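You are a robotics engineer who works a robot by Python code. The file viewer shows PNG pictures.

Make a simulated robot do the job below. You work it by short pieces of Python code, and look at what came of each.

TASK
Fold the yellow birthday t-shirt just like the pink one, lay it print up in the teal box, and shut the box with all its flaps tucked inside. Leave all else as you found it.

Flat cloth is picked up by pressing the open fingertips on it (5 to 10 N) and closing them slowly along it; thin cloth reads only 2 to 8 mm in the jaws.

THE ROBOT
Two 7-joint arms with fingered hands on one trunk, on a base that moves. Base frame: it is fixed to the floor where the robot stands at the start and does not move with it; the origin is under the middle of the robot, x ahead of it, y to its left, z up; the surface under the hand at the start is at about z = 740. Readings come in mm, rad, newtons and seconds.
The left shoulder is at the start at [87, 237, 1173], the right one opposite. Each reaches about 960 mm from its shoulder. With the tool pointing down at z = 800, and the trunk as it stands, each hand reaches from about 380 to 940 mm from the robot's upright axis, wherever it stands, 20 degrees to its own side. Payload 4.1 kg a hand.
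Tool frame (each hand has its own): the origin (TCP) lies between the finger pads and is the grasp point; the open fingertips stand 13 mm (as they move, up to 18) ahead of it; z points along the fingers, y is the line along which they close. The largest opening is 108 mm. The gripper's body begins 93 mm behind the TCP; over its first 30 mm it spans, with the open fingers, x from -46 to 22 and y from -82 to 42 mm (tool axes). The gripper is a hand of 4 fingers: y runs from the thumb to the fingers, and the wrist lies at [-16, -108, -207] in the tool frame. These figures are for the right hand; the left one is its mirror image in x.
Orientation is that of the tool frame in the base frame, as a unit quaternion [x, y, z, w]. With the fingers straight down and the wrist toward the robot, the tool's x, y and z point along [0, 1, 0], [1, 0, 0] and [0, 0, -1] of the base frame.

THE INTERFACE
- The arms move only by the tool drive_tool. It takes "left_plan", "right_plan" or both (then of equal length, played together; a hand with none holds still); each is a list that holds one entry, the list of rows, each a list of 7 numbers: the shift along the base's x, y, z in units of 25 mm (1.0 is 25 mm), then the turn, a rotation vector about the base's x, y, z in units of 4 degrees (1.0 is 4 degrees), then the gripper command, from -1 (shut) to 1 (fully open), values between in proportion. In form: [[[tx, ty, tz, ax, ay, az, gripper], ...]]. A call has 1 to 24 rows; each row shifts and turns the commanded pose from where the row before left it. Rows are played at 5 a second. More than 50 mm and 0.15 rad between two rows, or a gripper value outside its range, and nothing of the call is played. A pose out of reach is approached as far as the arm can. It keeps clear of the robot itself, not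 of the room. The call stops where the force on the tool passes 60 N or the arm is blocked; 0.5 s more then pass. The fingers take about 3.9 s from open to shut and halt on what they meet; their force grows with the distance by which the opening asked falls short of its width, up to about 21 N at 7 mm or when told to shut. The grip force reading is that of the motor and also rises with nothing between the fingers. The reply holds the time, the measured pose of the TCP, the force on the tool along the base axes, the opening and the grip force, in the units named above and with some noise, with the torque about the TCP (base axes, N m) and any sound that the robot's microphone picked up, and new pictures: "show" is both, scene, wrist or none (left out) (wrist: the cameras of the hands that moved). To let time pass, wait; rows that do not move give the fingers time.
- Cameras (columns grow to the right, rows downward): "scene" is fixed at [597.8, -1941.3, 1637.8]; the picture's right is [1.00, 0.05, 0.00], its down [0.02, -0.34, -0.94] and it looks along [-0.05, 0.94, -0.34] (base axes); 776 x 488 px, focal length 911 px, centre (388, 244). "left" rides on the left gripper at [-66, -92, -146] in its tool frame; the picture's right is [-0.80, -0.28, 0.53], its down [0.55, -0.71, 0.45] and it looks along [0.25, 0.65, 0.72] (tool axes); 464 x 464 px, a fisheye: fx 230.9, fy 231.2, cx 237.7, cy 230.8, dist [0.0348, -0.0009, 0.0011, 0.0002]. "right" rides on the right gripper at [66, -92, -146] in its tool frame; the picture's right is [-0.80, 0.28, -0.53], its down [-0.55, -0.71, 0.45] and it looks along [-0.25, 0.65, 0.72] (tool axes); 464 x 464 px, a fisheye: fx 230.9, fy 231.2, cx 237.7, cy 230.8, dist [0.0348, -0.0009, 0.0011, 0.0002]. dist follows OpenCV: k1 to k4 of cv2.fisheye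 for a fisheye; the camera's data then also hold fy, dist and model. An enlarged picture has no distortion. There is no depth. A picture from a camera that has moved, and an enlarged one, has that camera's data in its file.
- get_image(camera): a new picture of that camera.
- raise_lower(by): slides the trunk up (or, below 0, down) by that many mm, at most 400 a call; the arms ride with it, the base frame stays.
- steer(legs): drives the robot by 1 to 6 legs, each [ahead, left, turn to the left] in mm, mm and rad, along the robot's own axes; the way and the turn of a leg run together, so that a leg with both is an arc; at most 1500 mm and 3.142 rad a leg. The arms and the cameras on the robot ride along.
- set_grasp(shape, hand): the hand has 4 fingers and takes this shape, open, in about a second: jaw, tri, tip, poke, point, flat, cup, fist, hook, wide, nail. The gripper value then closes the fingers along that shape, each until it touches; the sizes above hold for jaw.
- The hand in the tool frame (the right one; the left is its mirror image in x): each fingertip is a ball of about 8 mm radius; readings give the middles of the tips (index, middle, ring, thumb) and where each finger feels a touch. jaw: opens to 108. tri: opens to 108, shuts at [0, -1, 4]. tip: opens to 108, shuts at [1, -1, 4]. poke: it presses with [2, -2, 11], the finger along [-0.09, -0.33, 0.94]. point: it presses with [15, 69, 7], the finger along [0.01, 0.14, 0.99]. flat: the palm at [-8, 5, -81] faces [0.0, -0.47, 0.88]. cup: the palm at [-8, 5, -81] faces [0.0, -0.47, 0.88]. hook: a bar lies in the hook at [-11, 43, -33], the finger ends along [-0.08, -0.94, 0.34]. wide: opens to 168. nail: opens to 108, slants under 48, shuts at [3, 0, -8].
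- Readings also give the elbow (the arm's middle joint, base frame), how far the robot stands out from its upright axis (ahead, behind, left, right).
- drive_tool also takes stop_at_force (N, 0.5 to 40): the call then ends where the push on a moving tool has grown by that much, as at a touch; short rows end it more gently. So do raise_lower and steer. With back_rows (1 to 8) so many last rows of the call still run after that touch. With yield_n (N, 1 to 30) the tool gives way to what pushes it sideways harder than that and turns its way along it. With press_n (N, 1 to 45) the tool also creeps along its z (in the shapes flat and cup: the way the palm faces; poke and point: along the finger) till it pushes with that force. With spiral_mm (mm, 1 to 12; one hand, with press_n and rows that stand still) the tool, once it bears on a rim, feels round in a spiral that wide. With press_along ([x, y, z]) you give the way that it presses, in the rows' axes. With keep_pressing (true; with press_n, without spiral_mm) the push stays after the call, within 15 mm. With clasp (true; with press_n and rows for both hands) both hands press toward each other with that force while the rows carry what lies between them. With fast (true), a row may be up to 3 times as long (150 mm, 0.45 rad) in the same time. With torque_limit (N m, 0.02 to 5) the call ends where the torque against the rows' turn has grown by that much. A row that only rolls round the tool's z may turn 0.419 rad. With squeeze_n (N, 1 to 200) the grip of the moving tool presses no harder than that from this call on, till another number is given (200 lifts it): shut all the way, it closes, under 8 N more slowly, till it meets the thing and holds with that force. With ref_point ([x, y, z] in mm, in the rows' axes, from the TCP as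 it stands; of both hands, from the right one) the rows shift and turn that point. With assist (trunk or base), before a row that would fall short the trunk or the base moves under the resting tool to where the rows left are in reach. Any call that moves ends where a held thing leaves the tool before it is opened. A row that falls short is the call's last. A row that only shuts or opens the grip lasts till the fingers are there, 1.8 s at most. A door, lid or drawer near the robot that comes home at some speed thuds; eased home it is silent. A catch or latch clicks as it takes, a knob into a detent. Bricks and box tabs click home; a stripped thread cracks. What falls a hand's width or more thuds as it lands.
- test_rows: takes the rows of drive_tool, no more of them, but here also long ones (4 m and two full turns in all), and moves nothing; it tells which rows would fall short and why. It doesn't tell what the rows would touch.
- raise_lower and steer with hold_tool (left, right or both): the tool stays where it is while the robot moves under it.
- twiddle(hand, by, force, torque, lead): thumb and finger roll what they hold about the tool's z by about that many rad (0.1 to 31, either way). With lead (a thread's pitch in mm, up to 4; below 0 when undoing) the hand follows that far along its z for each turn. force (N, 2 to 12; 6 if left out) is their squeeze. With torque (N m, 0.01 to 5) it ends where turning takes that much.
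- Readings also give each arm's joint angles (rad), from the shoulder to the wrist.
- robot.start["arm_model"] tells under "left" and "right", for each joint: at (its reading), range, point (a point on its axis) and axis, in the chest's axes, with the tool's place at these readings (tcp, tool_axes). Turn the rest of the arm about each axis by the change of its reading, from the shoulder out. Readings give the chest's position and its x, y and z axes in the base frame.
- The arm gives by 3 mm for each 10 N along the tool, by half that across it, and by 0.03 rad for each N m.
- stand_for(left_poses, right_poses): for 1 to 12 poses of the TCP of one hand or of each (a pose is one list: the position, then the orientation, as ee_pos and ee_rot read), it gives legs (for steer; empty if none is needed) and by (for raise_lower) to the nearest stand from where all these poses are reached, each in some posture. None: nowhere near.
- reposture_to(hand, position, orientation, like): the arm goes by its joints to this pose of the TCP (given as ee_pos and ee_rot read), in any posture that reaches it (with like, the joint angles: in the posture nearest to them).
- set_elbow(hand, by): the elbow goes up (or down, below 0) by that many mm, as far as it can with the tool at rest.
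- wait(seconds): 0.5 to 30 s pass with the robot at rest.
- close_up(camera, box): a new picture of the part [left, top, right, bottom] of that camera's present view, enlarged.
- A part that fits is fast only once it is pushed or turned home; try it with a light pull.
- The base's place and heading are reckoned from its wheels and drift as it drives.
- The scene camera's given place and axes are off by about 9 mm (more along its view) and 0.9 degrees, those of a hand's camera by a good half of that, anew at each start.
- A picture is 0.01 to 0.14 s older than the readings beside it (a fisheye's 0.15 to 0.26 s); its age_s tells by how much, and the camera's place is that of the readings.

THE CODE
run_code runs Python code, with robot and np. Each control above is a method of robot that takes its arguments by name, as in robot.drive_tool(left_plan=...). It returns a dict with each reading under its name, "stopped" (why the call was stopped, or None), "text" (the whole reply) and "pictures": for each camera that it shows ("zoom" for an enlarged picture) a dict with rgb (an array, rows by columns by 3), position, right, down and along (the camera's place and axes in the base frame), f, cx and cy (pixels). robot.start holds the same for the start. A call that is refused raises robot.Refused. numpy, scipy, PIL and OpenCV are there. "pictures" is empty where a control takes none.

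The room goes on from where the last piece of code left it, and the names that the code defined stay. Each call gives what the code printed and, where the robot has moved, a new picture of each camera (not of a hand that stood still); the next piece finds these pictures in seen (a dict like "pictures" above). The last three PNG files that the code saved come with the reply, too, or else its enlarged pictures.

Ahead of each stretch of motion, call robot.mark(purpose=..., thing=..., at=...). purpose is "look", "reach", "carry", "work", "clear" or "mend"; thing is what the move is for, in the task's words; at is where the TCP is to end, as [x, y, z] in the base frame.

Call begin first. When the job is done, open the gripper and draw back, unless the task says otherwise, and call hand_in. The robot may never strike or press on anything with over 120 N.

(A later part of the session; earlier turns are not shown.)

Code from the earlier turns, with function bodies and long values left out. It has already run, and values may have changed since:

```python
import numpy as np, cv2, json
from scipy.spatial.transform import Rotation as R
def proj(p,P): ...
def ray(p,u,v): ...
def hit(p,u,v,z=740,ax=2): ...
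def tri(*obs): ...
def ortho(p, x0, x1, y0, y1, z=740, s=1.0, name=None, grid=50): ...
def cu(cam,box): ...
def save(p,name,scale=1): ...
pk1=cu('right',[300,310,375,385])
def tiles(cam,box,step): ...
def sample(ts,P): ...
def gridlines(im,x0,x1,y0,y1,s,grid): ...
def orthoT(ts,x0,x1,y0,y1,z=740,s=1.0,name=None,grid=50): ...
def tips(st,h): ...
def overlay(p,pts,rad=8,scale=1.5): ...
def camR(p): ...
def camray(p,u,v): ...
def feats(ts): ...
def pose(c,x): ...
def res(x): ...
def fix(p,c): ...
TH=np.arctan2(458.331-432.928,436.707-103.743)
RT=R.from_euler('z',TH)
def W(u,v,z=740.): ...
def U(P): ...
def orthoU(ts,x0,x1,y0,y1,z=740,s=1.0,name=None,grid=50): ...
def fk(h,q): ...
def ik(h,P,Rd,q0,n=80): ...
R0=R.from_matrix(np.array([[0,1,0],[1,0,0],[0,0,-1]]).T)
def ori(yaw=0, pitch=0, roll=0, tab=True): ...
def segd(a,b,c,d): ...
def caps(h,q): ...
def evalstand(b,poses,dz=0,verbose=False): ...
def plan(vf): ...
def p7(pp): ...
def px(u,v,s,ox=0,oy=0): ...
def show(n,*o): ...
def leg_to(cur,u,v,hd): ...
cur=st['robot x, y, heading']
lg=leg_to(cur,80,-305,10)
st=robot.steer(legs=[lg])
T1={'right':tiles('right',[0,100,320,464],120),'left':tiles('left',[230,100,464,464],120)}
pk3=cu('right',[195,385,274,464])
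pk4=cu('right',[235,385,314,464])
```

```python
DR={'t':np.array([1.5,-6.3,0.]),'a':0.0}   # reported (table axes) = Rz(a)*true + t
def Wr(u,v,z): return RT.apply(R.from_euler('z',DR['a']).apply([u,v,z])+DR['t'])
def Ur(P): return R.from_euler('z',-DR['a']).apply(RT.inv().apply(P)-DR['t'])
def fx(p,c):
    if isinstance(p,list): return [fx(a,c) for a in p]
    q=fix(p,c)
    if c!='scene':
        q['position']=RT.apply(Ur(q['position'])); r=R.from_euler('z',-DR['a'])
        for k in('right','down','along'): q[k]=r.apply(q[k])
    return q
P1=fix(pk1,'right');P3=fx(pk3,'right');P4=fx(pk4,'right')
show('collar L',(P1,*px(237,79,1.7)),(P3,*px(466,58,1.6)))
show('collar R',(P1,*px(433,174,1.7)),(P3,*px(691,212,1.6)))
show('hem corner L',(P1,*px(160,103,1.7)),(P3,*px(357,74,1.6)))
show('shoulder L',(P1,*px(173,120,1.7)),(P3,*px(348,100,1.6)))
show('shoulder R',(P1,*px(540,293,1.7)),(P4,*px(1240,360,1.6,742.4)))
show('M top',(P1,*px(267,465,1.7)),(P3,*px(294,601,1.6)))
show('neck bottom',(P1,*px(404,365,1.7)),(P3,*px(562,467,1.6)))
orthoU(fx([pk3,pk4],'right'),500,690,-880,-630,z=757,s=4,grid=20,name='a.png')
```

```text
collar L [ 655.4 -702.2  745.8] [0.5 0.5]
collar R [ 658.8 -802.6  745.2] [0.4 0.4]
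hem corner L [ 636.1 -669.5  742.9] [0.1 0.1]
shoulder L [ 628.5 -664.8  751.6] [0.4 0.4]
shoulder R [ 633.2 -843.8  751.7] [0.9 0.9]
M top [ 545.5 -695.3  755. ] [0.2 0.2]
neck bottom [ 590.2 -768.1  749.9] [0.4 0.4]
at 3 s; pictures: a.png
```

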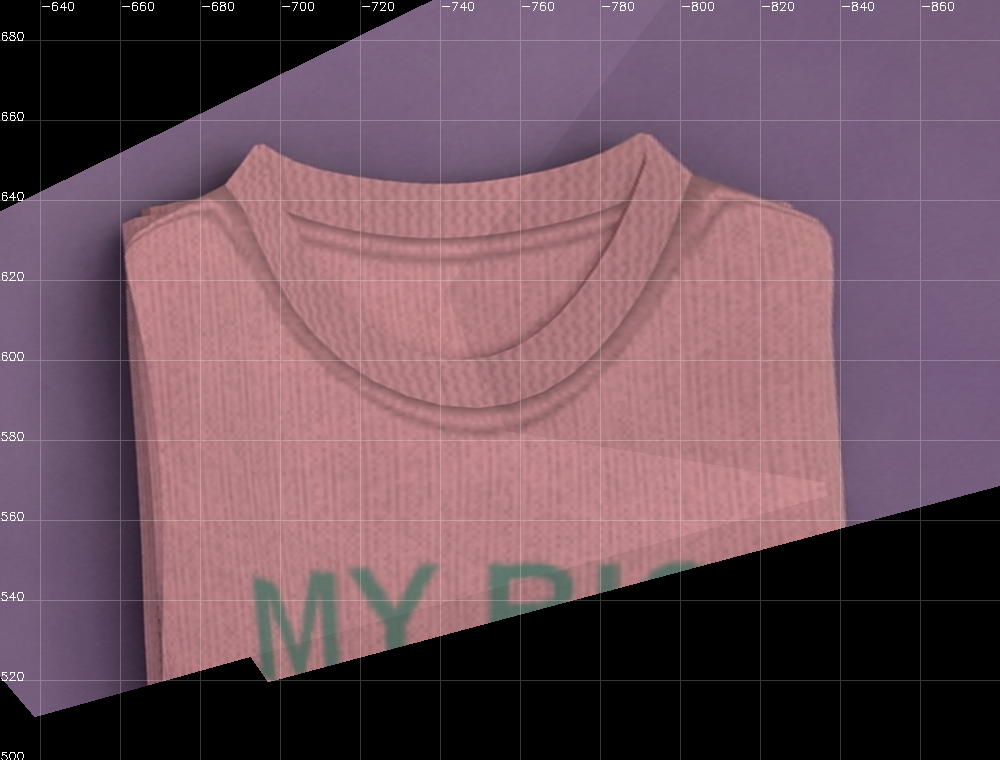

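```python
from scipy.spatial.transform import Slerp, RotationSpline
from scipy.interpolate import PchipInterpolator, CubicSpline
HANDS=('left','right')
def G(w): return float(np.clip(2*w/108-1,-1,1))
def orr(yaw=0,pitch=0,roll=0): return R.from_euler('z',DR['a'])*ori(yaw,pitch,roll)
def meas(h,s=None):
    s=s or st; return np.array(s[h+'_ee_pos']),R.from_quat(s[h+'_ee_rot'])
GRIP={'left':1.0,'right':1.0}
def ease(n,e0=True,e1=True):
    w=np.ones(n)
    if n>=4:
        if e0: w[0]=0.45;w[1]=0.8
        if e1: w[-1]=0.4;w[-2]=0.75
    return np.cumsum(w)/w.sum()
def path(h,wps,n,knots=None,e0=True,e1=True,start=None):
    # wps: list of ((u,v,z),(yaw,pitch,roll) or Rotation or None, opening mm or None)
    p0,r0=start or meas(h); Ps=[p0];Rs=[r0];Gs=[GRIP[h]]
    for p,o,w in wps:
        Ps.append(Wr(*p) if p is not None else Ps[-1]); Rs.append(Rs[-1] if o is None else (o if isinstance(o,R) else orr(*o))); Gs.append(Gs[-1] if w is None else G(w))
    if knots is None:
        d=[max(np.linalg.norm(Ps[i+1]-Ps[i]),(Rs[i+1]*Rs[i].inv()).magnitude()*300,1) for i in range(len(wps))]; knots=np.cumsum(d)/np.sum(d)
    k=np.r_[0,knots]; t=np.clip(ease(n,e0,e1),0,1); k[-1]=1
    P=PchipInterpolator(k,np.array(Ps))(t); Q=Slerp(k,R.concatenate(Rs))(t); g=np.interp(t,k,Gs)
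    rows=[];pp,rr=p0,r0
    for i in range(n):
        rows.append([float(a) for a in np.r_[(P[i]-pp)/25,np.degrees((Q[i]*rr.inv()).as_rotvec())/4,g[i]]]); pp,rr=P[i],Q[i]
    return rows
def rmax(rows):
    a=np.array(rows); return round(np.linalg.norm(a[:,:3],axis=1).max()*25,1),round(np.radians(np.linalg.norm(a[:,3:6],axis=1).max()*4),3)
def ypr(r):
    e=(RT.inv()*R.from_euler('z',-DR['a'])*r*R0.inv()).as_euler('ZYX',degrees=True); return np.array([e[0],-e[1],e[2]])
def rep(s=None):
    s=s or st
    print('t',s['t'],'stopped:',s['stopped'])
    for h in HANDS:
        p,r=meas(h,s); print(h,np.round(Ur(p),1),'ypr',np.round(ypr(r),1),'F',np.round(RT.inv().apply(s[h+'_wrist_force']),1),'w',s[h+'_width'],'gf',s[h+'_grip_force'],'q',s[h+'_joint angles'],'elb',np.round(Ur(s[h+'_elbow'])))
        print('   tips',s[h+'_fingertips'])
    known_=set(robot.start.keys())
    for k in s:
        if k not in known_: print('  ',k,s[k])
def drive(l=None,r=None,test=False,**kw):
    global st
    a={}
    if l is not None:a['left_plan']=[l]
    if r is not None:a['right_plan']=[r]
    if test:
        print([rmax(x) for x in(l,r) if x is not None]); t=robot.test_rows(**a); print(t['text']); return t
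    st=robot.drive_tool(**a,**kw)
    if l is not None:GRIP['left']=l[-1][6]
    if r is not None:GRIP['right']=r[-1][6]
    rep(); return st
def mark(p,thing,uvz): robot.mark(purpose=p,thing=thing,at=[round(float(a),1) for a in Wr(*uvz)])
rep()
VF=-394.5
l=path('left',[((470,-340,850),(-70,0,0),70),((447,VF,785),(-90,0,0),58)],16,knots=[0.72,1])
r=path('right',[((790,-420,860),(72,0,0),70),((818,VF,785),(90,0,0),58)],16,knots=[0.72,1])
drive(l,r,test=True)
```

```text
t 2.5 stopped: None
left [ 608.3 -110.2  894.6] ypr [ 9.9 -0.2  0.1] F [-0.1  0.6 -1. ] w 107.6 gf 0.1 q [0.925, 0.808, -1.124, 2.337, 0.539, -1.709, 1.524] elb [ 374.  197. 1031.]
   tips [[-9.1, 60.6, 3.8], [10.0, 62.6, 3.9], [28.8, 61.6, 0.3], [6.4, -61.1, 1.5]]
right [ 689.7 -517.2  937. ] ypr [ 9.9 -0.2  0.1] F [-0.2  1.6  0.9] w 107.9 gf 0.0 q [0.428, 0.878, -0.29, 2.342, 0.675, -1.728, 0.846] elb [ 409. -775.  955.]
   tips [[9.2, 60.9, 3.8], [-10.1, 61.7, 3.7], [-28.3, 61.4, -0.4], [-7.1, -60.4, 1.3]]
[(np.float64(31.3), np.float64(0.135)), (np.float64(22.4), np.float64(0.105))]
every row is in reach
left fingertips at the last pose, as now bent (base frame): [[472.0, -426.0, 782.0], [491.0, -426.0, 782.0], [509.0, -425.0, 786.0], [479.0, -303.0, 784.0]]
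right fingertips at the last pose, as now bent (base frame): [[833.0, -276.0, 782.0], [852.0, -274.0, 782.0], [870.0, -272.0, 786.0], [858.0, -397.0, 784.0]]
at 3 s; pictures: scene
```

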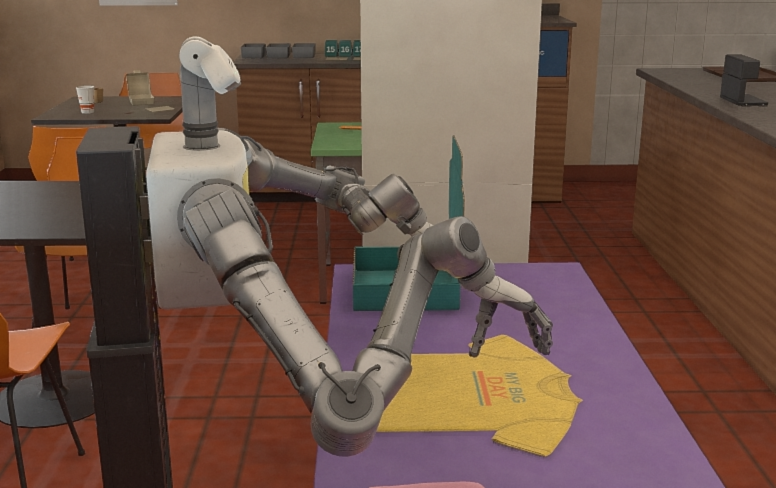

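```python
def longrows(h,wps):
    p,r=meas(h);rows=[]
    for q,o in wps:
        P=Wr(*q);Q=orr(*o); rows.append([float(a) for a in np.r_[(P-p)/25,np.degrees((Q*r.inv()).as_rotvec())/4,0]]);p,r=P,Q
    return rows
vf=-135
seq=[(VF,757,0),(VF-30,950,0),(vf-360,1120,0),(vf-230,1040,10),(vf-110,920,22),(vf-40,820,32),(vf-5,765,38)]
drive(longrows('left',[((447,v,z),(-90,-p,0)) for v,z,p in seq]),longrows('right',[((818,v,z),(90,p,0)) for v,z,p in seq]),test=True);
```

```text
[(np.float64(354.6), np.float64(1.744)), (np.float64(252.8), np.float64(1.399))]
every row is in reach
left fingertips at the last pose, as now bent (base frame): [[451.0, -157.0, 725.0], [470.0, -157.0, 725.0], [489.0, -158.0, 728.0], [460.0, -61.0, 802.0]]
right fingertips at the last pose, as now bent (base frame): [[814.0, -33.0, 801.0], [833.0, -31.0, 801.0], [851.0, -32.0, 805.0], [837.0, -129.0, 727.0]]
at 3 s; pictures: scene
```

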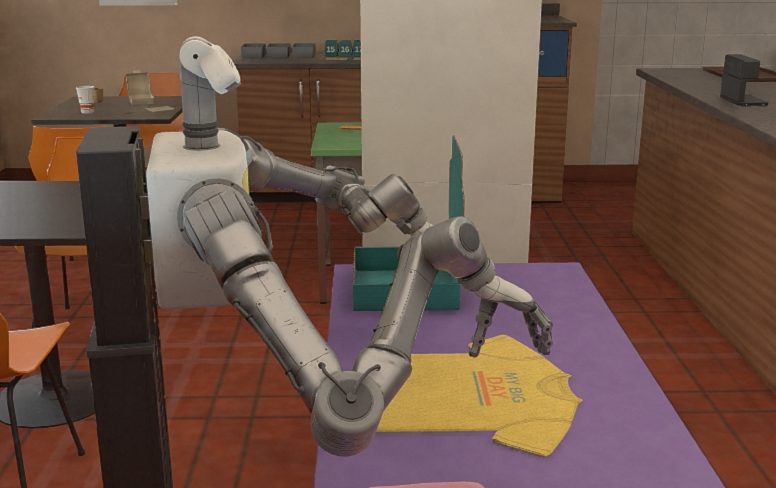

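```python
l=path('left',[((470,-340,845),(-70,0,0),70),((447,VF,772),(-90,0,0),58)],16,knots=[0.72,1])
r=path('right',[((790,-420,850),(72,0,0),70),((818,VF,772),(90,0,0),58)],16,knots=[0.72,1])
mark('reach','yellow birthday t-shirt',(818,VF,757))
drive(l,r);
```

```text
t 7.0 stopped: None
left [ 445.5 -393.7  773.4] ypr [-90.    0.2  -0.4] F [-0.3  0.6 -0.9] w 58.0 gf 0.1 q [1.087, 0.403, -1.587, 2.155, 0.801, -0.88, 0.337] elb [ 455.   57. 1008.]
   tips [[-8.2, 35.4, 4.6], [10.3, 37.1, 4.9], [27.4, 37.9, -0.2], [4.5, -37.4, 2.7]]
right [ 816.9 -394.1  773.6] ypr [89.9  0.3  0.1] F [-0.1  1.4  0.4] w 57.4 gf 0.1 q [0.806, 0.623, -0.562, 1.302, 1.424, -1.328, -0.915] elb [ 517. -647.  978.]
   tips [[7.9, 36.6, 4.9], [-11.1, 36.4, 4.0], [-27.5, 37.9, -0.1], [-4.5, -37.3, 2.8]]
   left joints allow a turn about the tool's z of [3.142, -1.571]
   right joints allow a turn about the tool's z of [2.443, -0.873]
at 7 s; pictures: scene, right, left
```

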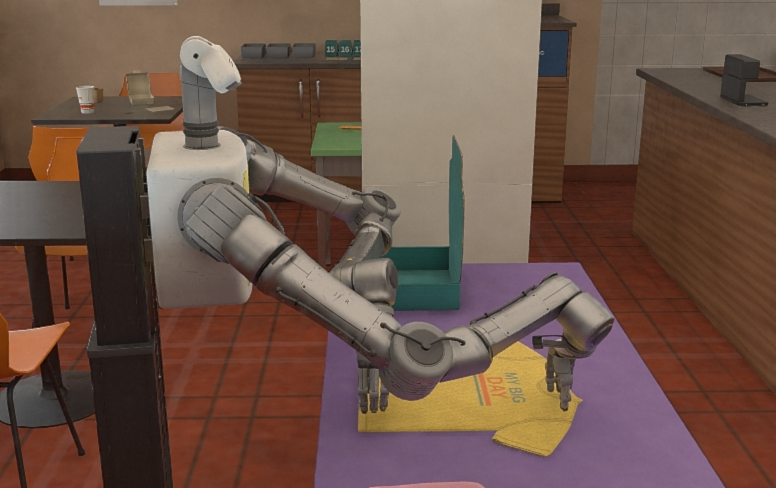

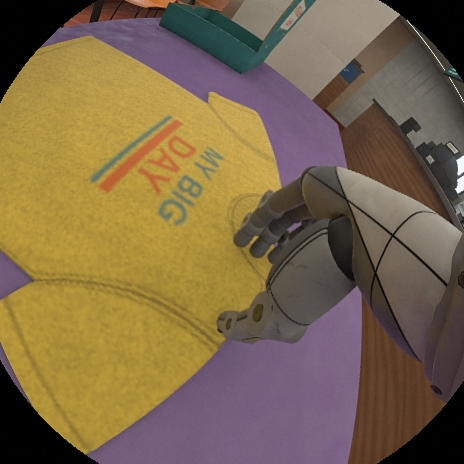

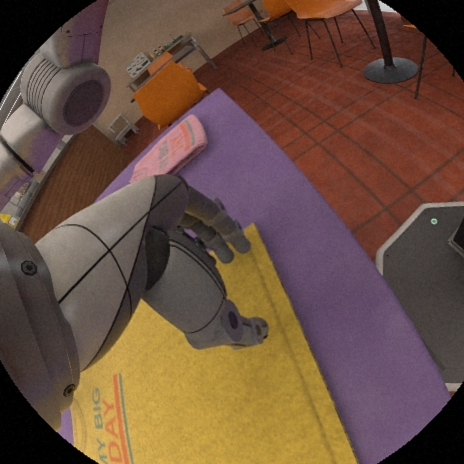

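```python
def tipsU(h,s=None): return np.array([Ur(p) for p in tips(s or st,h)])
def markpts(im,pts,x1,y1,s,rad=8,col=(255,0,0)):
    for p in pts: cv2.circle(im,(int(round((y1-p[1])*s)),int(round((x1-p[0])*s))),int(rad*s),col,1)
    return im
a=markpts(orthoU(fx(seen['right'],'right'),720,900,-480,-300,z=741.5,s=3,grid=20),tipsU('right'),900,-300,3)
b=markpts(orthoU(fx(seen['left'],'left'),380,560,-480,-300,z=741.5,s=3,grid=20),tipsU('left'),560,-300,3)
save(np.hstack([a,b]),'a.png')
g=cu('left',[125,100,215,190]);g2=cu('left',[220,210,310,300]);save(np.hstack([g['rgb'],g2['rgb']]),'b.png',1.6)
```

```text
at 7 s; pictures: a.png, b.png
```

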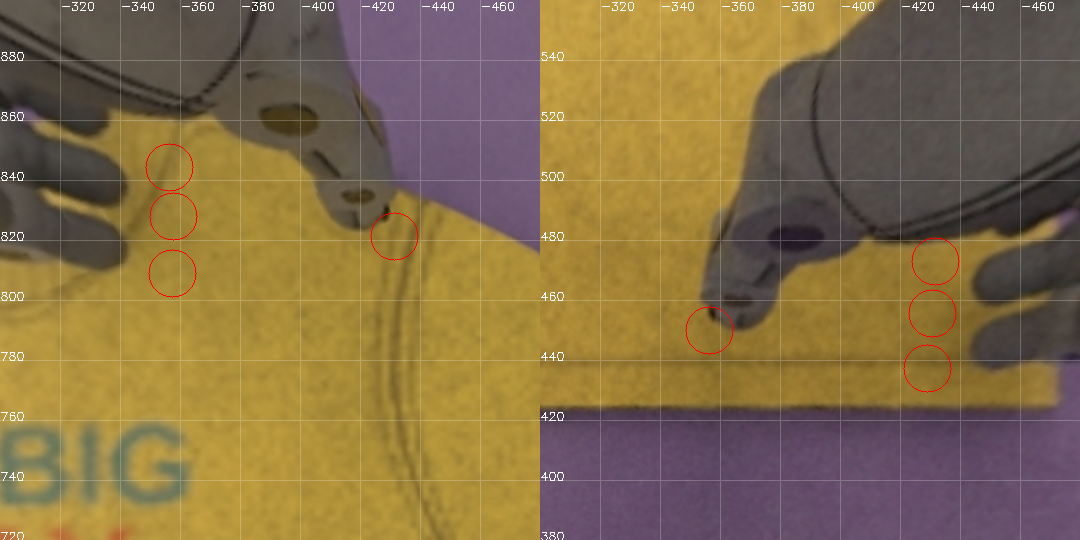

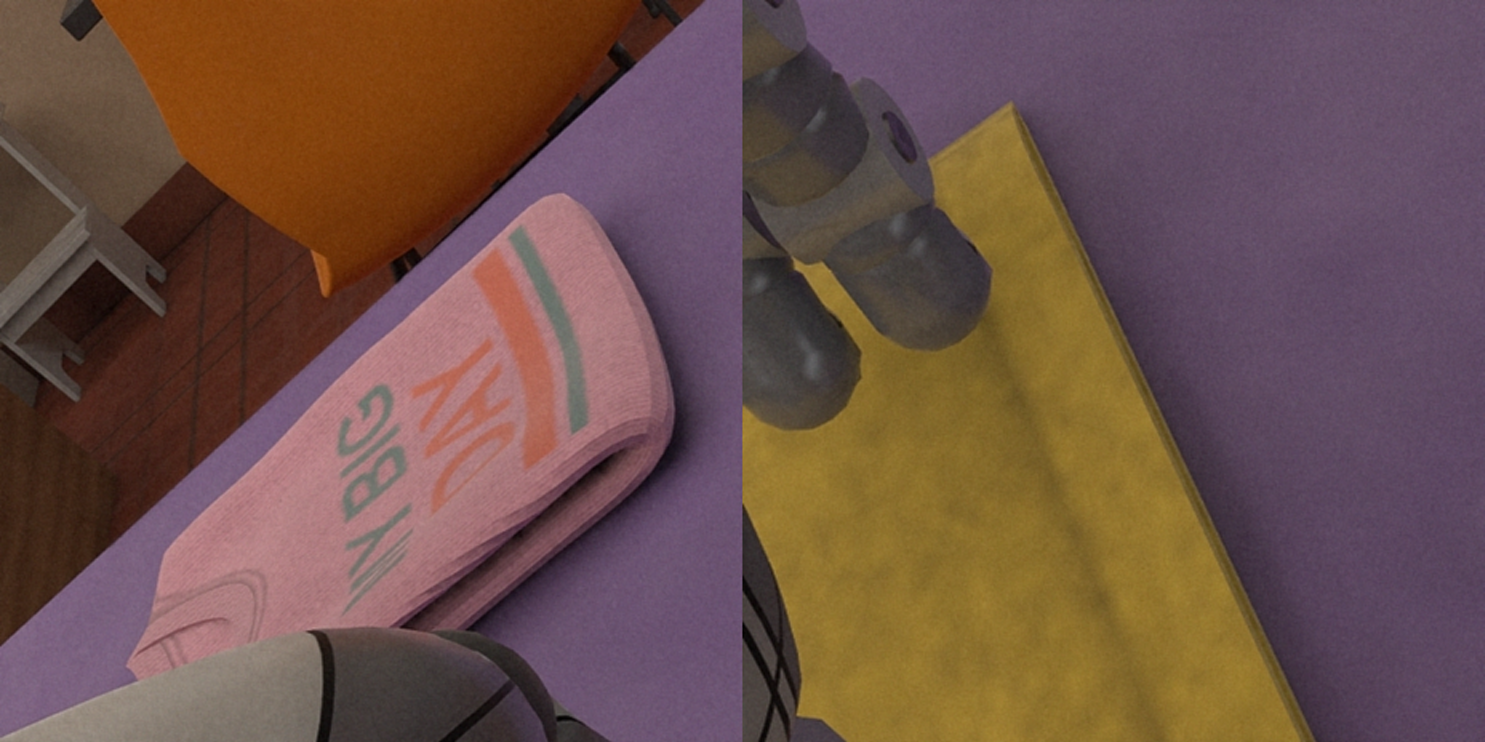

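```python
l=path('left',[((446,VF,757),(-90,1.6,0),None)],3)
r=path('right',[((816,VF,757),(90,1.6,0),None)],3)
drive(l,r)
def still(h,ws): return [[0,0,0,0,0,0,GRIP[h] if w is None else G(w)] for w in ws]
drive(still('left',[None]*5),still('right',[None]*5),press_n=7); print(st['text'])
```

```text
t 8.0 stopped: None
left [ 446.7 -394.3  756.3] ypr [-90.    1.3   0.4] F [-0.6 -0.4 -0.5] w 58.0 gf 0.0 q [1.047, 0.403, -1.602, 2.128, 0.756, -0.848, 0.314] elb [446.  59. 994.]
   tips [[-8.2, 35.4, 4.6], [10.3, 37.1, 4.9], [27.4, 37.9, -0.2], [4.5, -37.4, 2.7]]
right [ 816.6 -394.5  757.2] ypr [90.   1.1 -0. ] F [-1.4  2.1  2.8] w 57.4 gf 0.1 q [0.791, 0.611, -0.559, 1.272, 1.428, -1.306, -0.955] elb [ 513. -645.  971.]
   tips [[7.9, 36.6, 4.9], [-11.1, 36.4, 4.0], [-27.5, 37.9, -0.1], [-4.5, -37.3, 2.8]]
   left joints allow a turn about the tool's z of [2.967, -1.745]
   right joints allow a turn about the tool's z of [2.443, -0.698]
t 9.5 stopped: None
left [ 446.6 -394.9  754.1] ypr [-90.    1.1   0.5] F [-0.4  1.9  5.4] w 58.3 gf 0.1 q [1.045, 0.398, -1.606, 2.119, 0.754, -0.85, 0.312] elb [446.  57. 993.]
   tips [[-9.2, 37.2, 3.7], [9.1, 36.7, 4.8], [27.4, 37.9, -0.2], [4.5, -37.4, 2.7]]
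right [ 815.7 -394.4  754. ] ypr [89.9  1.  -0.2] F [-1.3  2.4  7.2] w 57.7 gf 0.0 q [0.787, 0.606, -0.562, 1.267, 1.422, -1.3, -0.958] elb [ 513. -644.  970.]
   tips [[8.2, 36.8, 4.6], [-11.1, 36.4, 4.0], [-27.5, 37.9, -0.1], [-4.5, -37.3, 2.8]]
   left_mean force [-0.86, 0.94, 5.47]
   right_mean force [-1.03, 2.13, 4.15]
   left joints allow a turn about the tool's z of [2.967, -1.745]
   right joints allow a turn about the tool's z of [2.443, -0.698]
t: 9.5
left_ee_pos: [477.3, -366.0, 754.1]
left_ee_rot: [0.999, 0.038, 0.005, 0.009]
left_wrist_force: [-0.5, 1.9, 5.4]
left_mean force: [-0.86, 0.94, 5.47]
left_wrist_torque: [0.04, -0.14, 0.16]
left_width: 58.3
left_grip_force: 0.1
left_shape: jaw
left_fingertips: [[-9.2, 37.2, 3.7], [9.1, 36.7, 4.8], [27.4, 37.9, -0.2], [4.5, -37.4, 2.7]]
left_joint angles: [1.045, 0.398, -1.606, 2.119, 0.754, -0.85, 0.312]
left_elbow: [442.0, 85.0, 993.0]
right_ee_pos: [845.3, -337.4, 754.0]
right_ee_rot: [-0.037, 0.999, 0.009, 0.001]
right_wrist_force: [-1.5, 2.3, 7.2]
right_mean force: [-1.03, 2.13, 4.15]
right_wrist_torque: [-0.52, -0.33, -0.11]
right_width: 57.7
right_grip_force: 0.0
right_shape: jaw
right_fingertips: [[8.2, 36.8, 4.6], [-11.1, 36.4, 4.0], [-27.5, 37.9, -0.1], [-4.5, -37.3, 2.8]]
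right_joint angles: [0.787, 0.606, -0.562, 1.267, 1.422, -1.3, -0.958]
right_elbow: [562.0, -609.0, 970.0]
left joints allow a turn about the tool's z of: [2.967, -1.745]
right joints allow a turn about the tool's z of: [2.443, -0.698]
trunk travel left (down, up): [-671.0, 269.0]
robot x, y, heading: [105.8, -308.6, 0.249]
stands out: [760.0, 290.0, 370.0, 490.0]
chest position: [111.8, -307.7, 1165.3]
chest axes: [[0.9693, 0.246, -0.0033], [-0.246, 0.9693, 0.0006], [0.0034, 0.0002, 1.0]]
at 10 s; pictures: scene, right, left
```

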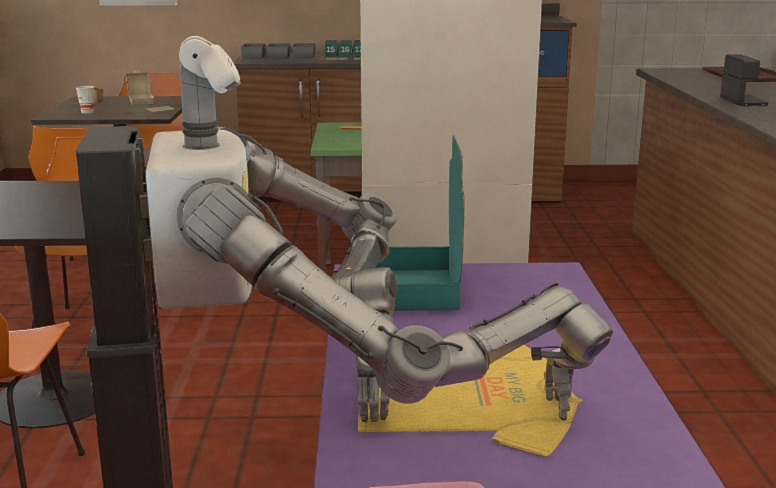

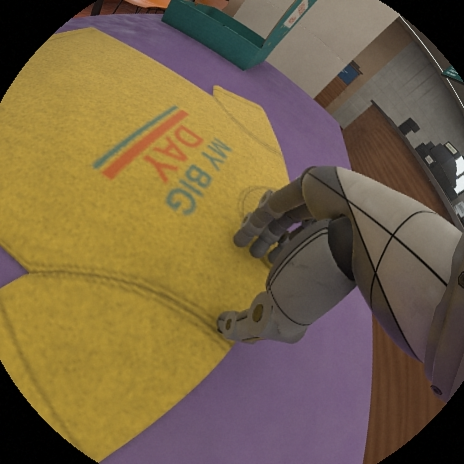

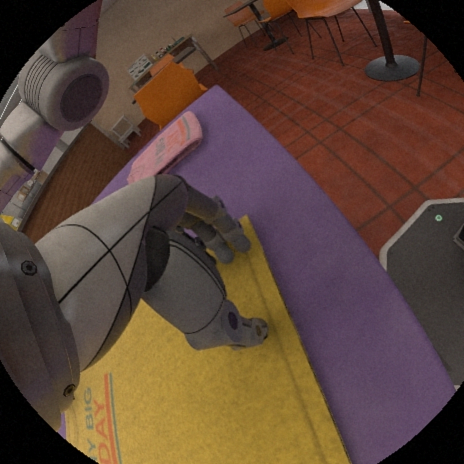

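```python
ws=[None,None,None]+list(np.linspace(54,0,13))+[0,0]
l=still('left',ws); r=still('right',ws)
def addrot(rows,i,rv_table_deg):
    v=RT.apply(rv_table_deg)/4
    for k in range(3): rows[i][3+k]+=float(v[k])
# a degree more of pitch so the thumbs bear as well
addrot(l,0,[-1.0,0,0]); addrot(r,0,[1.0,0,0])
mark('work','yellow birthday t-shirt',(816,VF,753))
drive(l,r,press_n=8); print([x for x in st['text'].split('\n') if 'touch' in x or 'sound' in x])
g=cu('right',[190,200,320,330]);g2=cu('left',[170,200,300,330]);save(np.hstack([g['rgb'],g2['rgb']]),'b.png',1.6)
```

```text
t 16.2 stopped: None
left [ 446.  -395.2  752.6] ypr [-90.    2.8   0.1] F [ 1.7 -0.6  8.8] w 11.9 gf 21.3 q [1.026, 0.41, -1.602, 2.117, 0.749, -0.815, 0.297] elb [441.  63. 988.]
   tips [[-8.6, 13.4, 3.2], [10.3, 13.5, 3.0], [26.6, 9.6, 1.6], [-2.3, -5.1, 0.8]]
right [ 816.1 -394.   752.2] ypr [90.   2.4 -0.1] F [-0.6  1.5  8.5] w 11.6 gf 20.8 q [0.782, 0.602, -0.548, 1.253, 1.438, -1.293, -0.983] elb [ 512. -644.  968.]
   tips [[8.1, 11.2, 3.5], [-9.9, 12.0, 3.6], [-26.3, 9.4, 0.5], [2.7, -4.0, -0.8]]
   left_mean force [0.5, -0.33, 7.85]
   right_mean force [-0.57, 2.01, 7.66]
   left joints allow a turn about the tool's z of [2.967, -1.745]
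   right joints allow a turn about the tool's z of [2.443, -0.698]
[]
at 16 s; pictures: scene, right, left, b.png
```

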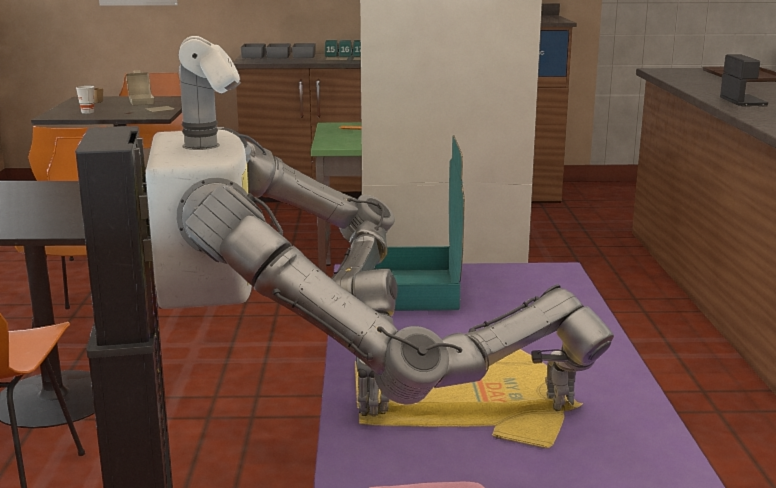

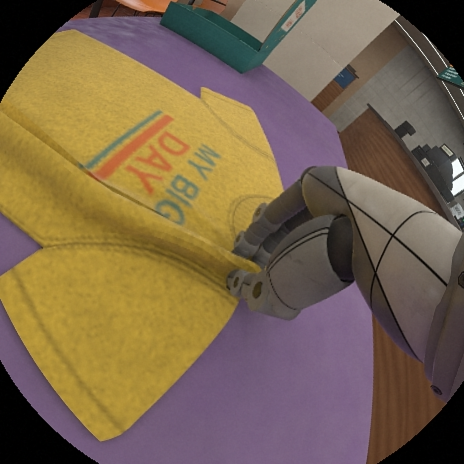

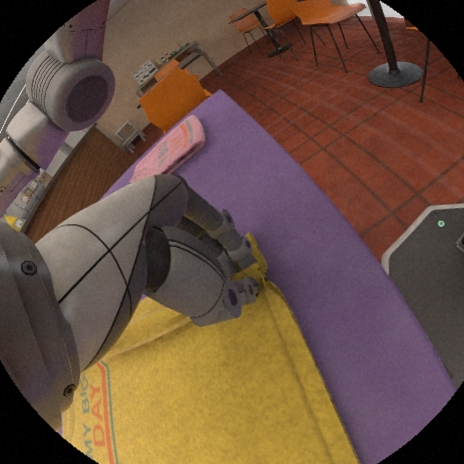

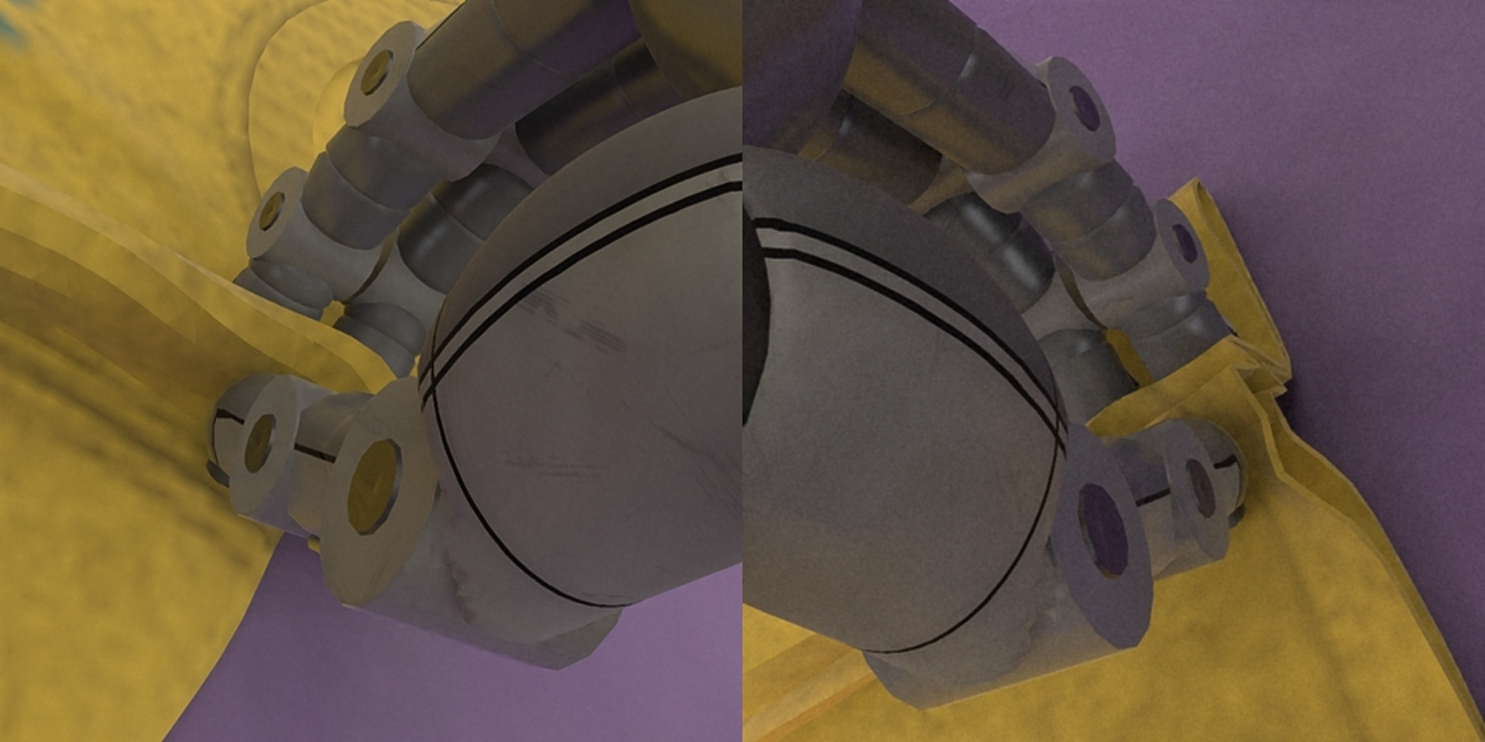

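```python
g=cu('left',[225,235,295,305]);g2=cu('scene',[350,380,420,424]); save(g,'a.png',1.6)
mark('work','yellow birthday t-shirt',(817,-480,1125))
l=path('left',[((445,VF,780),(-90,1,0),None),((445,VF-8,880),(-90,0,0),None)],8,e1=False)
r=path('right',[((817,VF,780),(90,1,0),None),((817,VF-8,880),(90,0,0),None)],8,e1=False)
drive(l,r)
g=cu('left',[180,200,350,370]);g3=cu('right',[150,190,320,360]);save(np.hstack([g3['rgb'],g['rgb']]),'b.png',1.6)
save(cu('scene',[340,290,620,466]),'c.png',1.6)
```

```text
t 19.2 stopped: None
left [ 445.4 -402.6  876.3] ypr [-90.   -0.1   0. ] F [ 1.2 -0.2 -2.8] w 4.9 gf 21.9 q [1.264, 0.421, -1.445, 2.285, 0.977, -0.979, 0.435] elb [ 485.   47. 1077.]
   tips [[-9.2, 11.4, 3.0], [9.5, 9.1, 3.1], [27.1, 6.1, -0.2], [-2.0, -4.0, 1.1]]
right [ 816.6 -402.6  875.4] ypr [89.9 -0.1  0.1] F [-1.   0.6  1.6] w 5.5 gf 20.7 q [0.88, 0.71, -0.501, 1.443, 1.482, -1.457, -0.77] elb [ 531. -668. 1017.]
   tips [[7.9, 11.8, 3.9], [-8.8, 11.8, 4.3], [-27.1, 5.9, 0.4], [1.9, -3.2, 0.9]]
   left joints allow a turn about the tool's z of [3.665, -2.269]
   right joints allow a turn about the tool's z of [2.269, -1.396]
at 19 s; pictures: scene, right, left, a.png, b.png, c.png
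```

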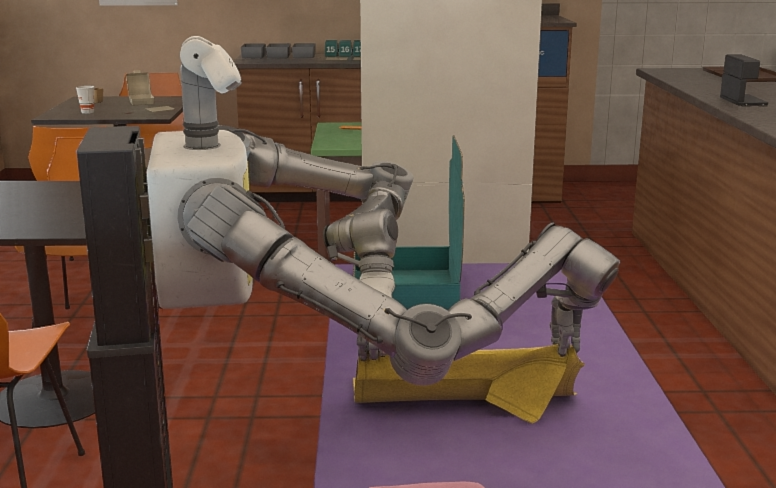

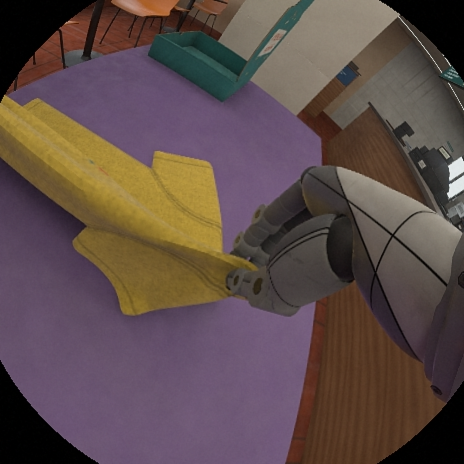

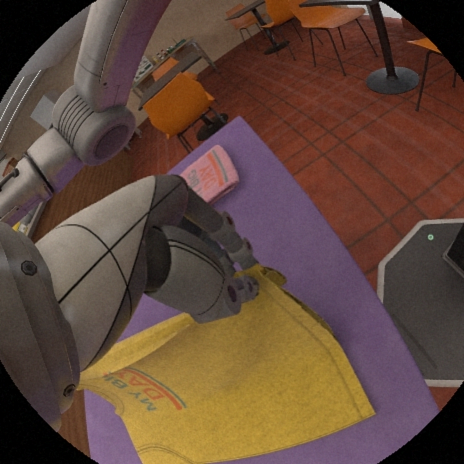

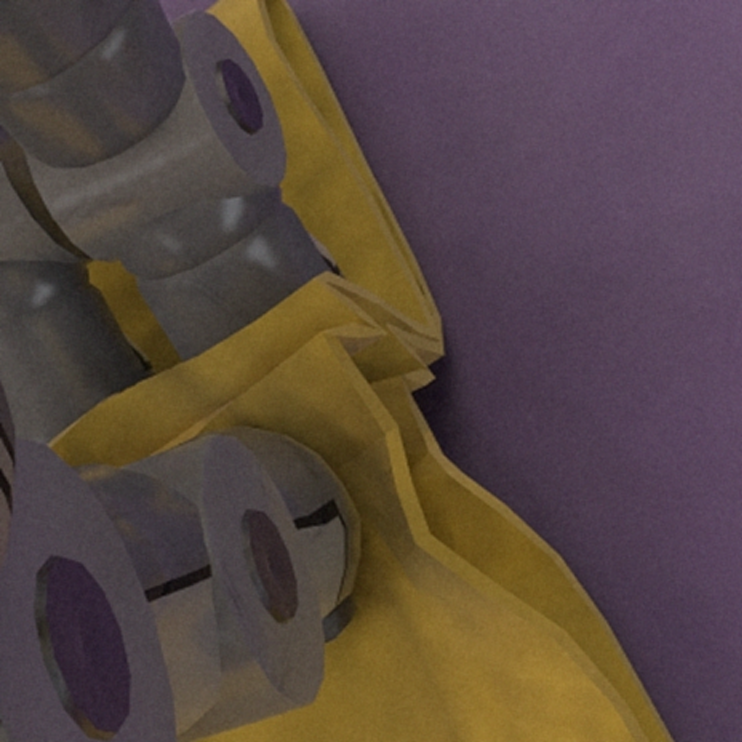

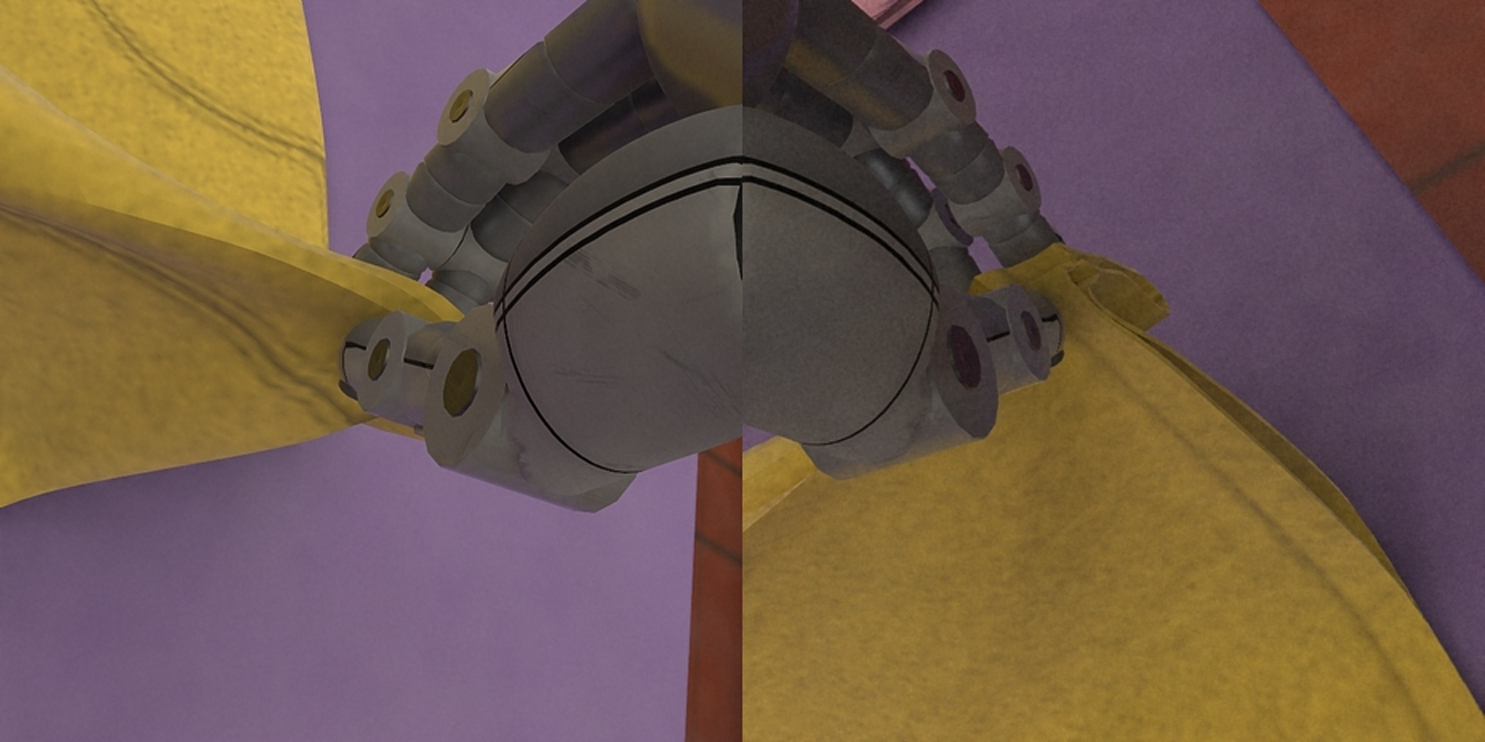

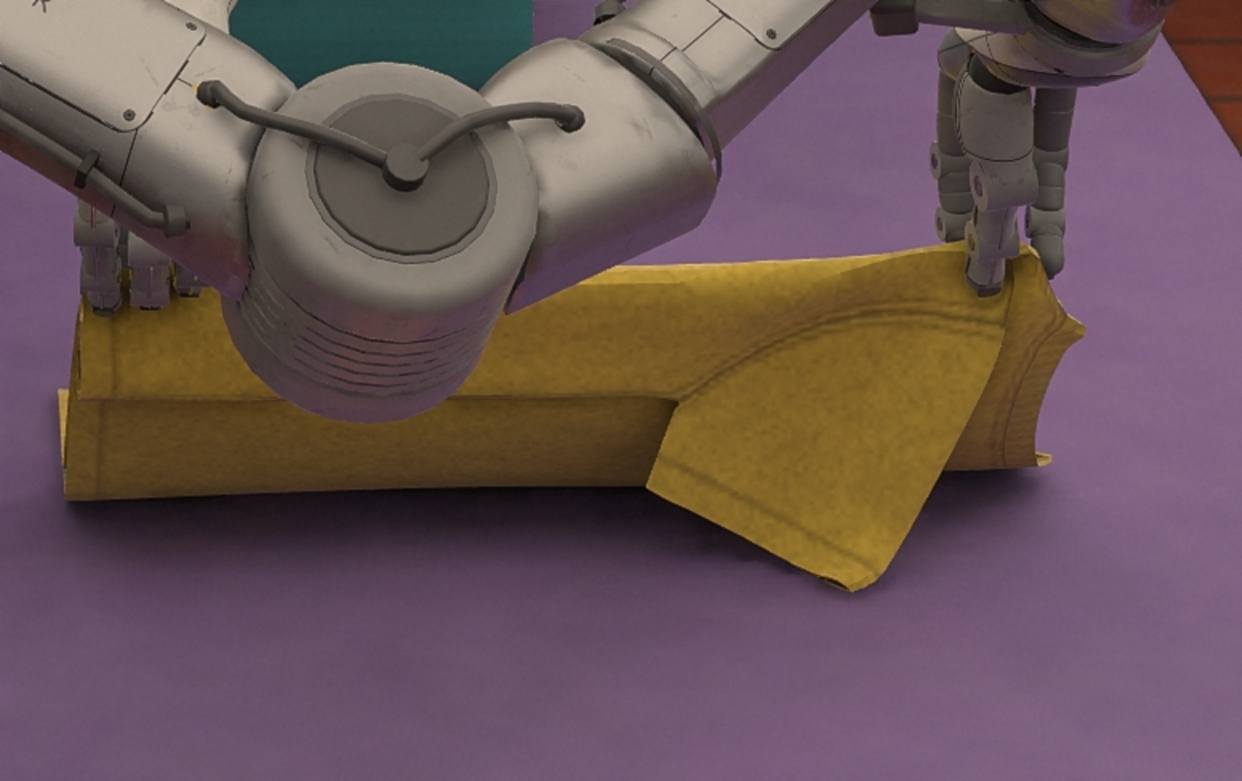

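```python
l=path('left',[((445,-455,1000),(-90,0,0),None),((445,-500,1092),(-90,0,0),None)],10,e0=False)
r=path('right',[((818,-455,1000),(90,0,0),None),((818,-500,1092),(90,0,0),None)],10,e0=False)
t=drive(l,r,test=True)
if 'every row is in reach' in t['text']: drive(l,r)
save(cu('scene',[320,200,660,470]),'c.png',1.6)
```

```text
[(np.float64(25.9), np.float64(0.0)), (np.float64(26.0), np.float64(0.001))]
every row is in reach
left fingertips at the last pose, as now bent (base frame): [[475.0, -483.0, 1088.0], [494.0, -480.0, 1089.0], [511.0, -474.0, 1092.0], [481.0, -467.0, 1091.0]]
right fingertips at the last pose, as now bent (base frame): [[847.0, -431.0, 1088.0], [864.0, -430.0, 1088.0], [882.0, -434.0, 1092.0], [854.0, -446.0, 1091.0]]
t 21.9 stopped: None
left [ 444.6 -500.1 1092.8] ypr [-90.1  -0.1   0. ] F [ 0.5 -0.8 -3. ] w 4.9 gf 20.7 q [1.707, 0.269, -1.068, 2.101, 1.475, -1.103, 0.506] elb [ 513.  -57. 1241.]
   tips [[-9.2, 11.4, 3.0], [9.5, 9.1, 3.1], [27.1, 6.1, -0.2], [-2.0, -4.0, 1.1]]
right [ 817.7 -499.6 1092.1] ypr [90.3 -0.   0. ] F [-1.2  2.2  0.2] w 5.5 gf 21.2 q [1.122, 0.923, -0.339, 1.389, 1.724, -1.778, -0.712] elb [ 547. -708. 1135.]
   tips [[7.9, 11.8, 3.9], [-8.8, 11.8, 4.3], [-27.1, 5.9, 0.4], [1.9, -3.2, 0.9]]
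   left joints allow a turn about the tool's z of [1.571, -1.571]
   right joints allow a turn about the tool's z of [4.189, -0.873]
at 23 s; pictures: scene, right, left, c.png
```

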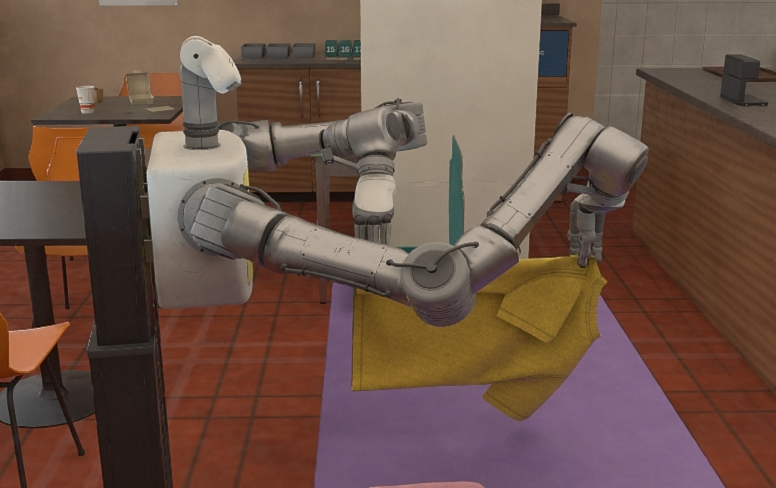

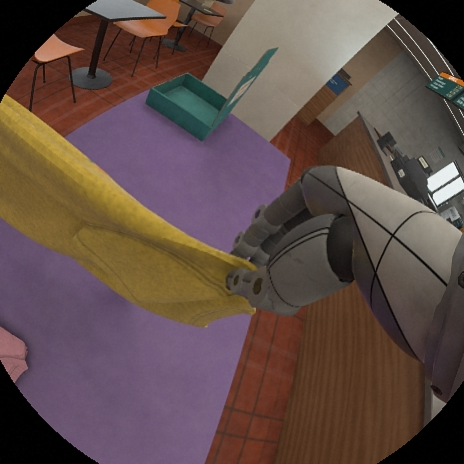

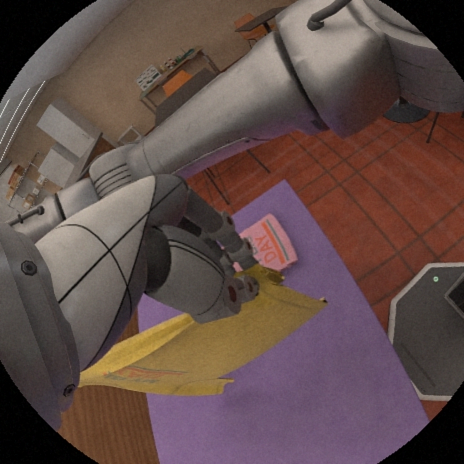

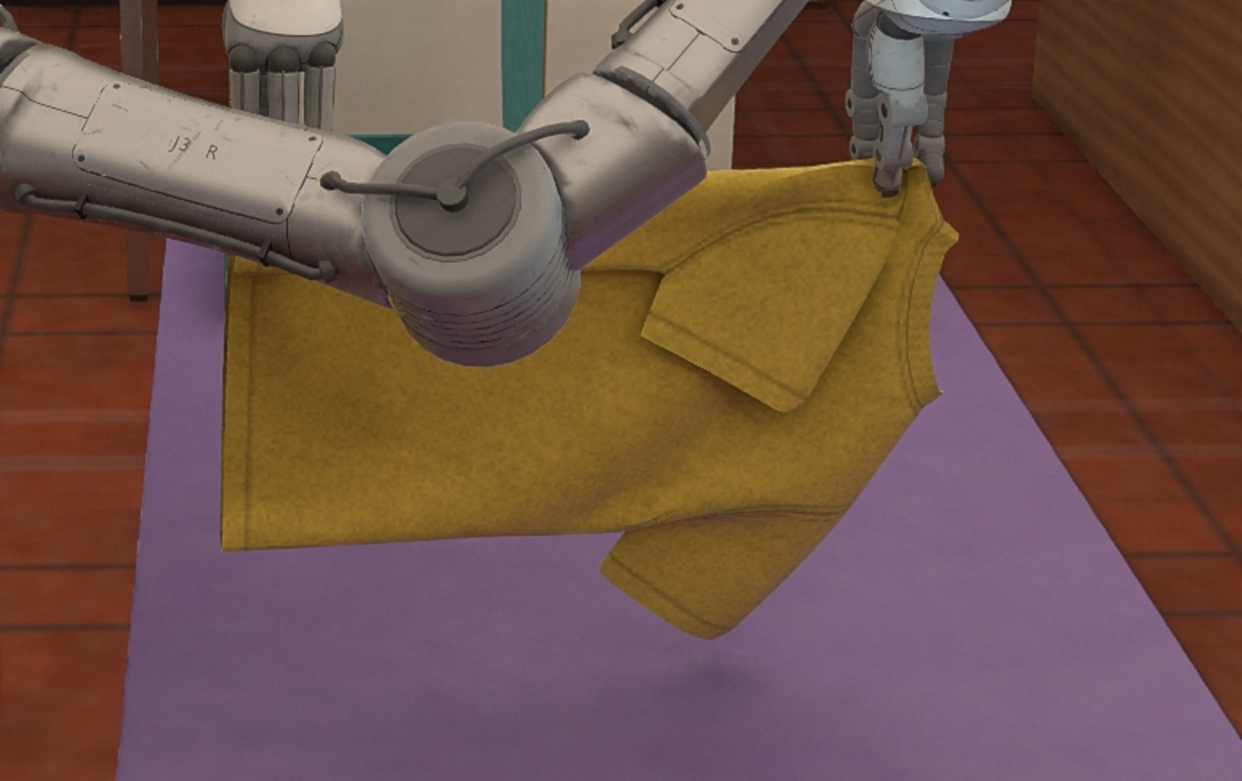

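```python
mark('work','yellow birthday t-shirt',(818,-150,768))
l=path('left',[((445,-465,1060),(-90,-3,0),None),((445,-270,885),(-90,-20,0),None)],14,e1=False)
r=path('right',[((818,-465,1060),(90,3,0),None),((818,-270,885),(90,20,0),None)],14,e1=False)
t=drive(l,r,test=True)
if 'every row is in reach' in t['text']: drive(l,r)
save(cu('scene',[330,280,630,470]),'c.png',1.6)
```

```text
[(np.float64(23.4), np.float64(0.026)), (np.float64(23.3), np.float64(0.026))]
every row is in reach
left fingertips at the last pose, as now bent (base frame): [[458.0, -252.0, 877.0], [477.0, -249.0, 878.0], [494.0, -245.0, 883.0], [464.0, -237.0, 885.0]]
right fingertips at the last pose, as now bent (base frame): [[830.0, -201.0, 885.0], [847.0, -201.0, 885.0], [865.0, -205.0, 887.0], [837.0, -217.0, 883.0]]
t 26.3 stopped: None
left [ 444.9 -269.6  884.8] ypr [-89.8 -19.9  -0. ] F [-0.6 -0.6 -0.6] w 4.1 gf 21.0 q [1.4, 0.62, -1.461, 2.428, 1.246, -1.192, 0.375] elb [ 477.  103. 1151.]
   tips [[-9.2, 11.4, 3.0], [10.0, 9.1, 3.1], [27.4, 5.1, -0.3], [-1.4, -4.2, 1.4]]
right [ 817.6 -269.6  884.7] ypr [89.6 20.1 -0. ] F [-0.2 -1.4  1.8] w 5.5 gf 21.4 q [0.867, 0.52, -0.424, 1.375, 1.55, -1.25, -0.819] elb [ 532. -606.  981.]
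   tips [[7.9, 11.8, 3.9], [-8.8, 11.8, 4.3], [-27.1, 5.9, 0.4], [2.3, -3.9, 0.9]]
   left joints allow a turn about the tool's z of [3.665, -0.349]
   right joints allow a turn about the tool's z of [2.618, -0.873]
at 27 s; pictures: scene, right, left, c.png
```

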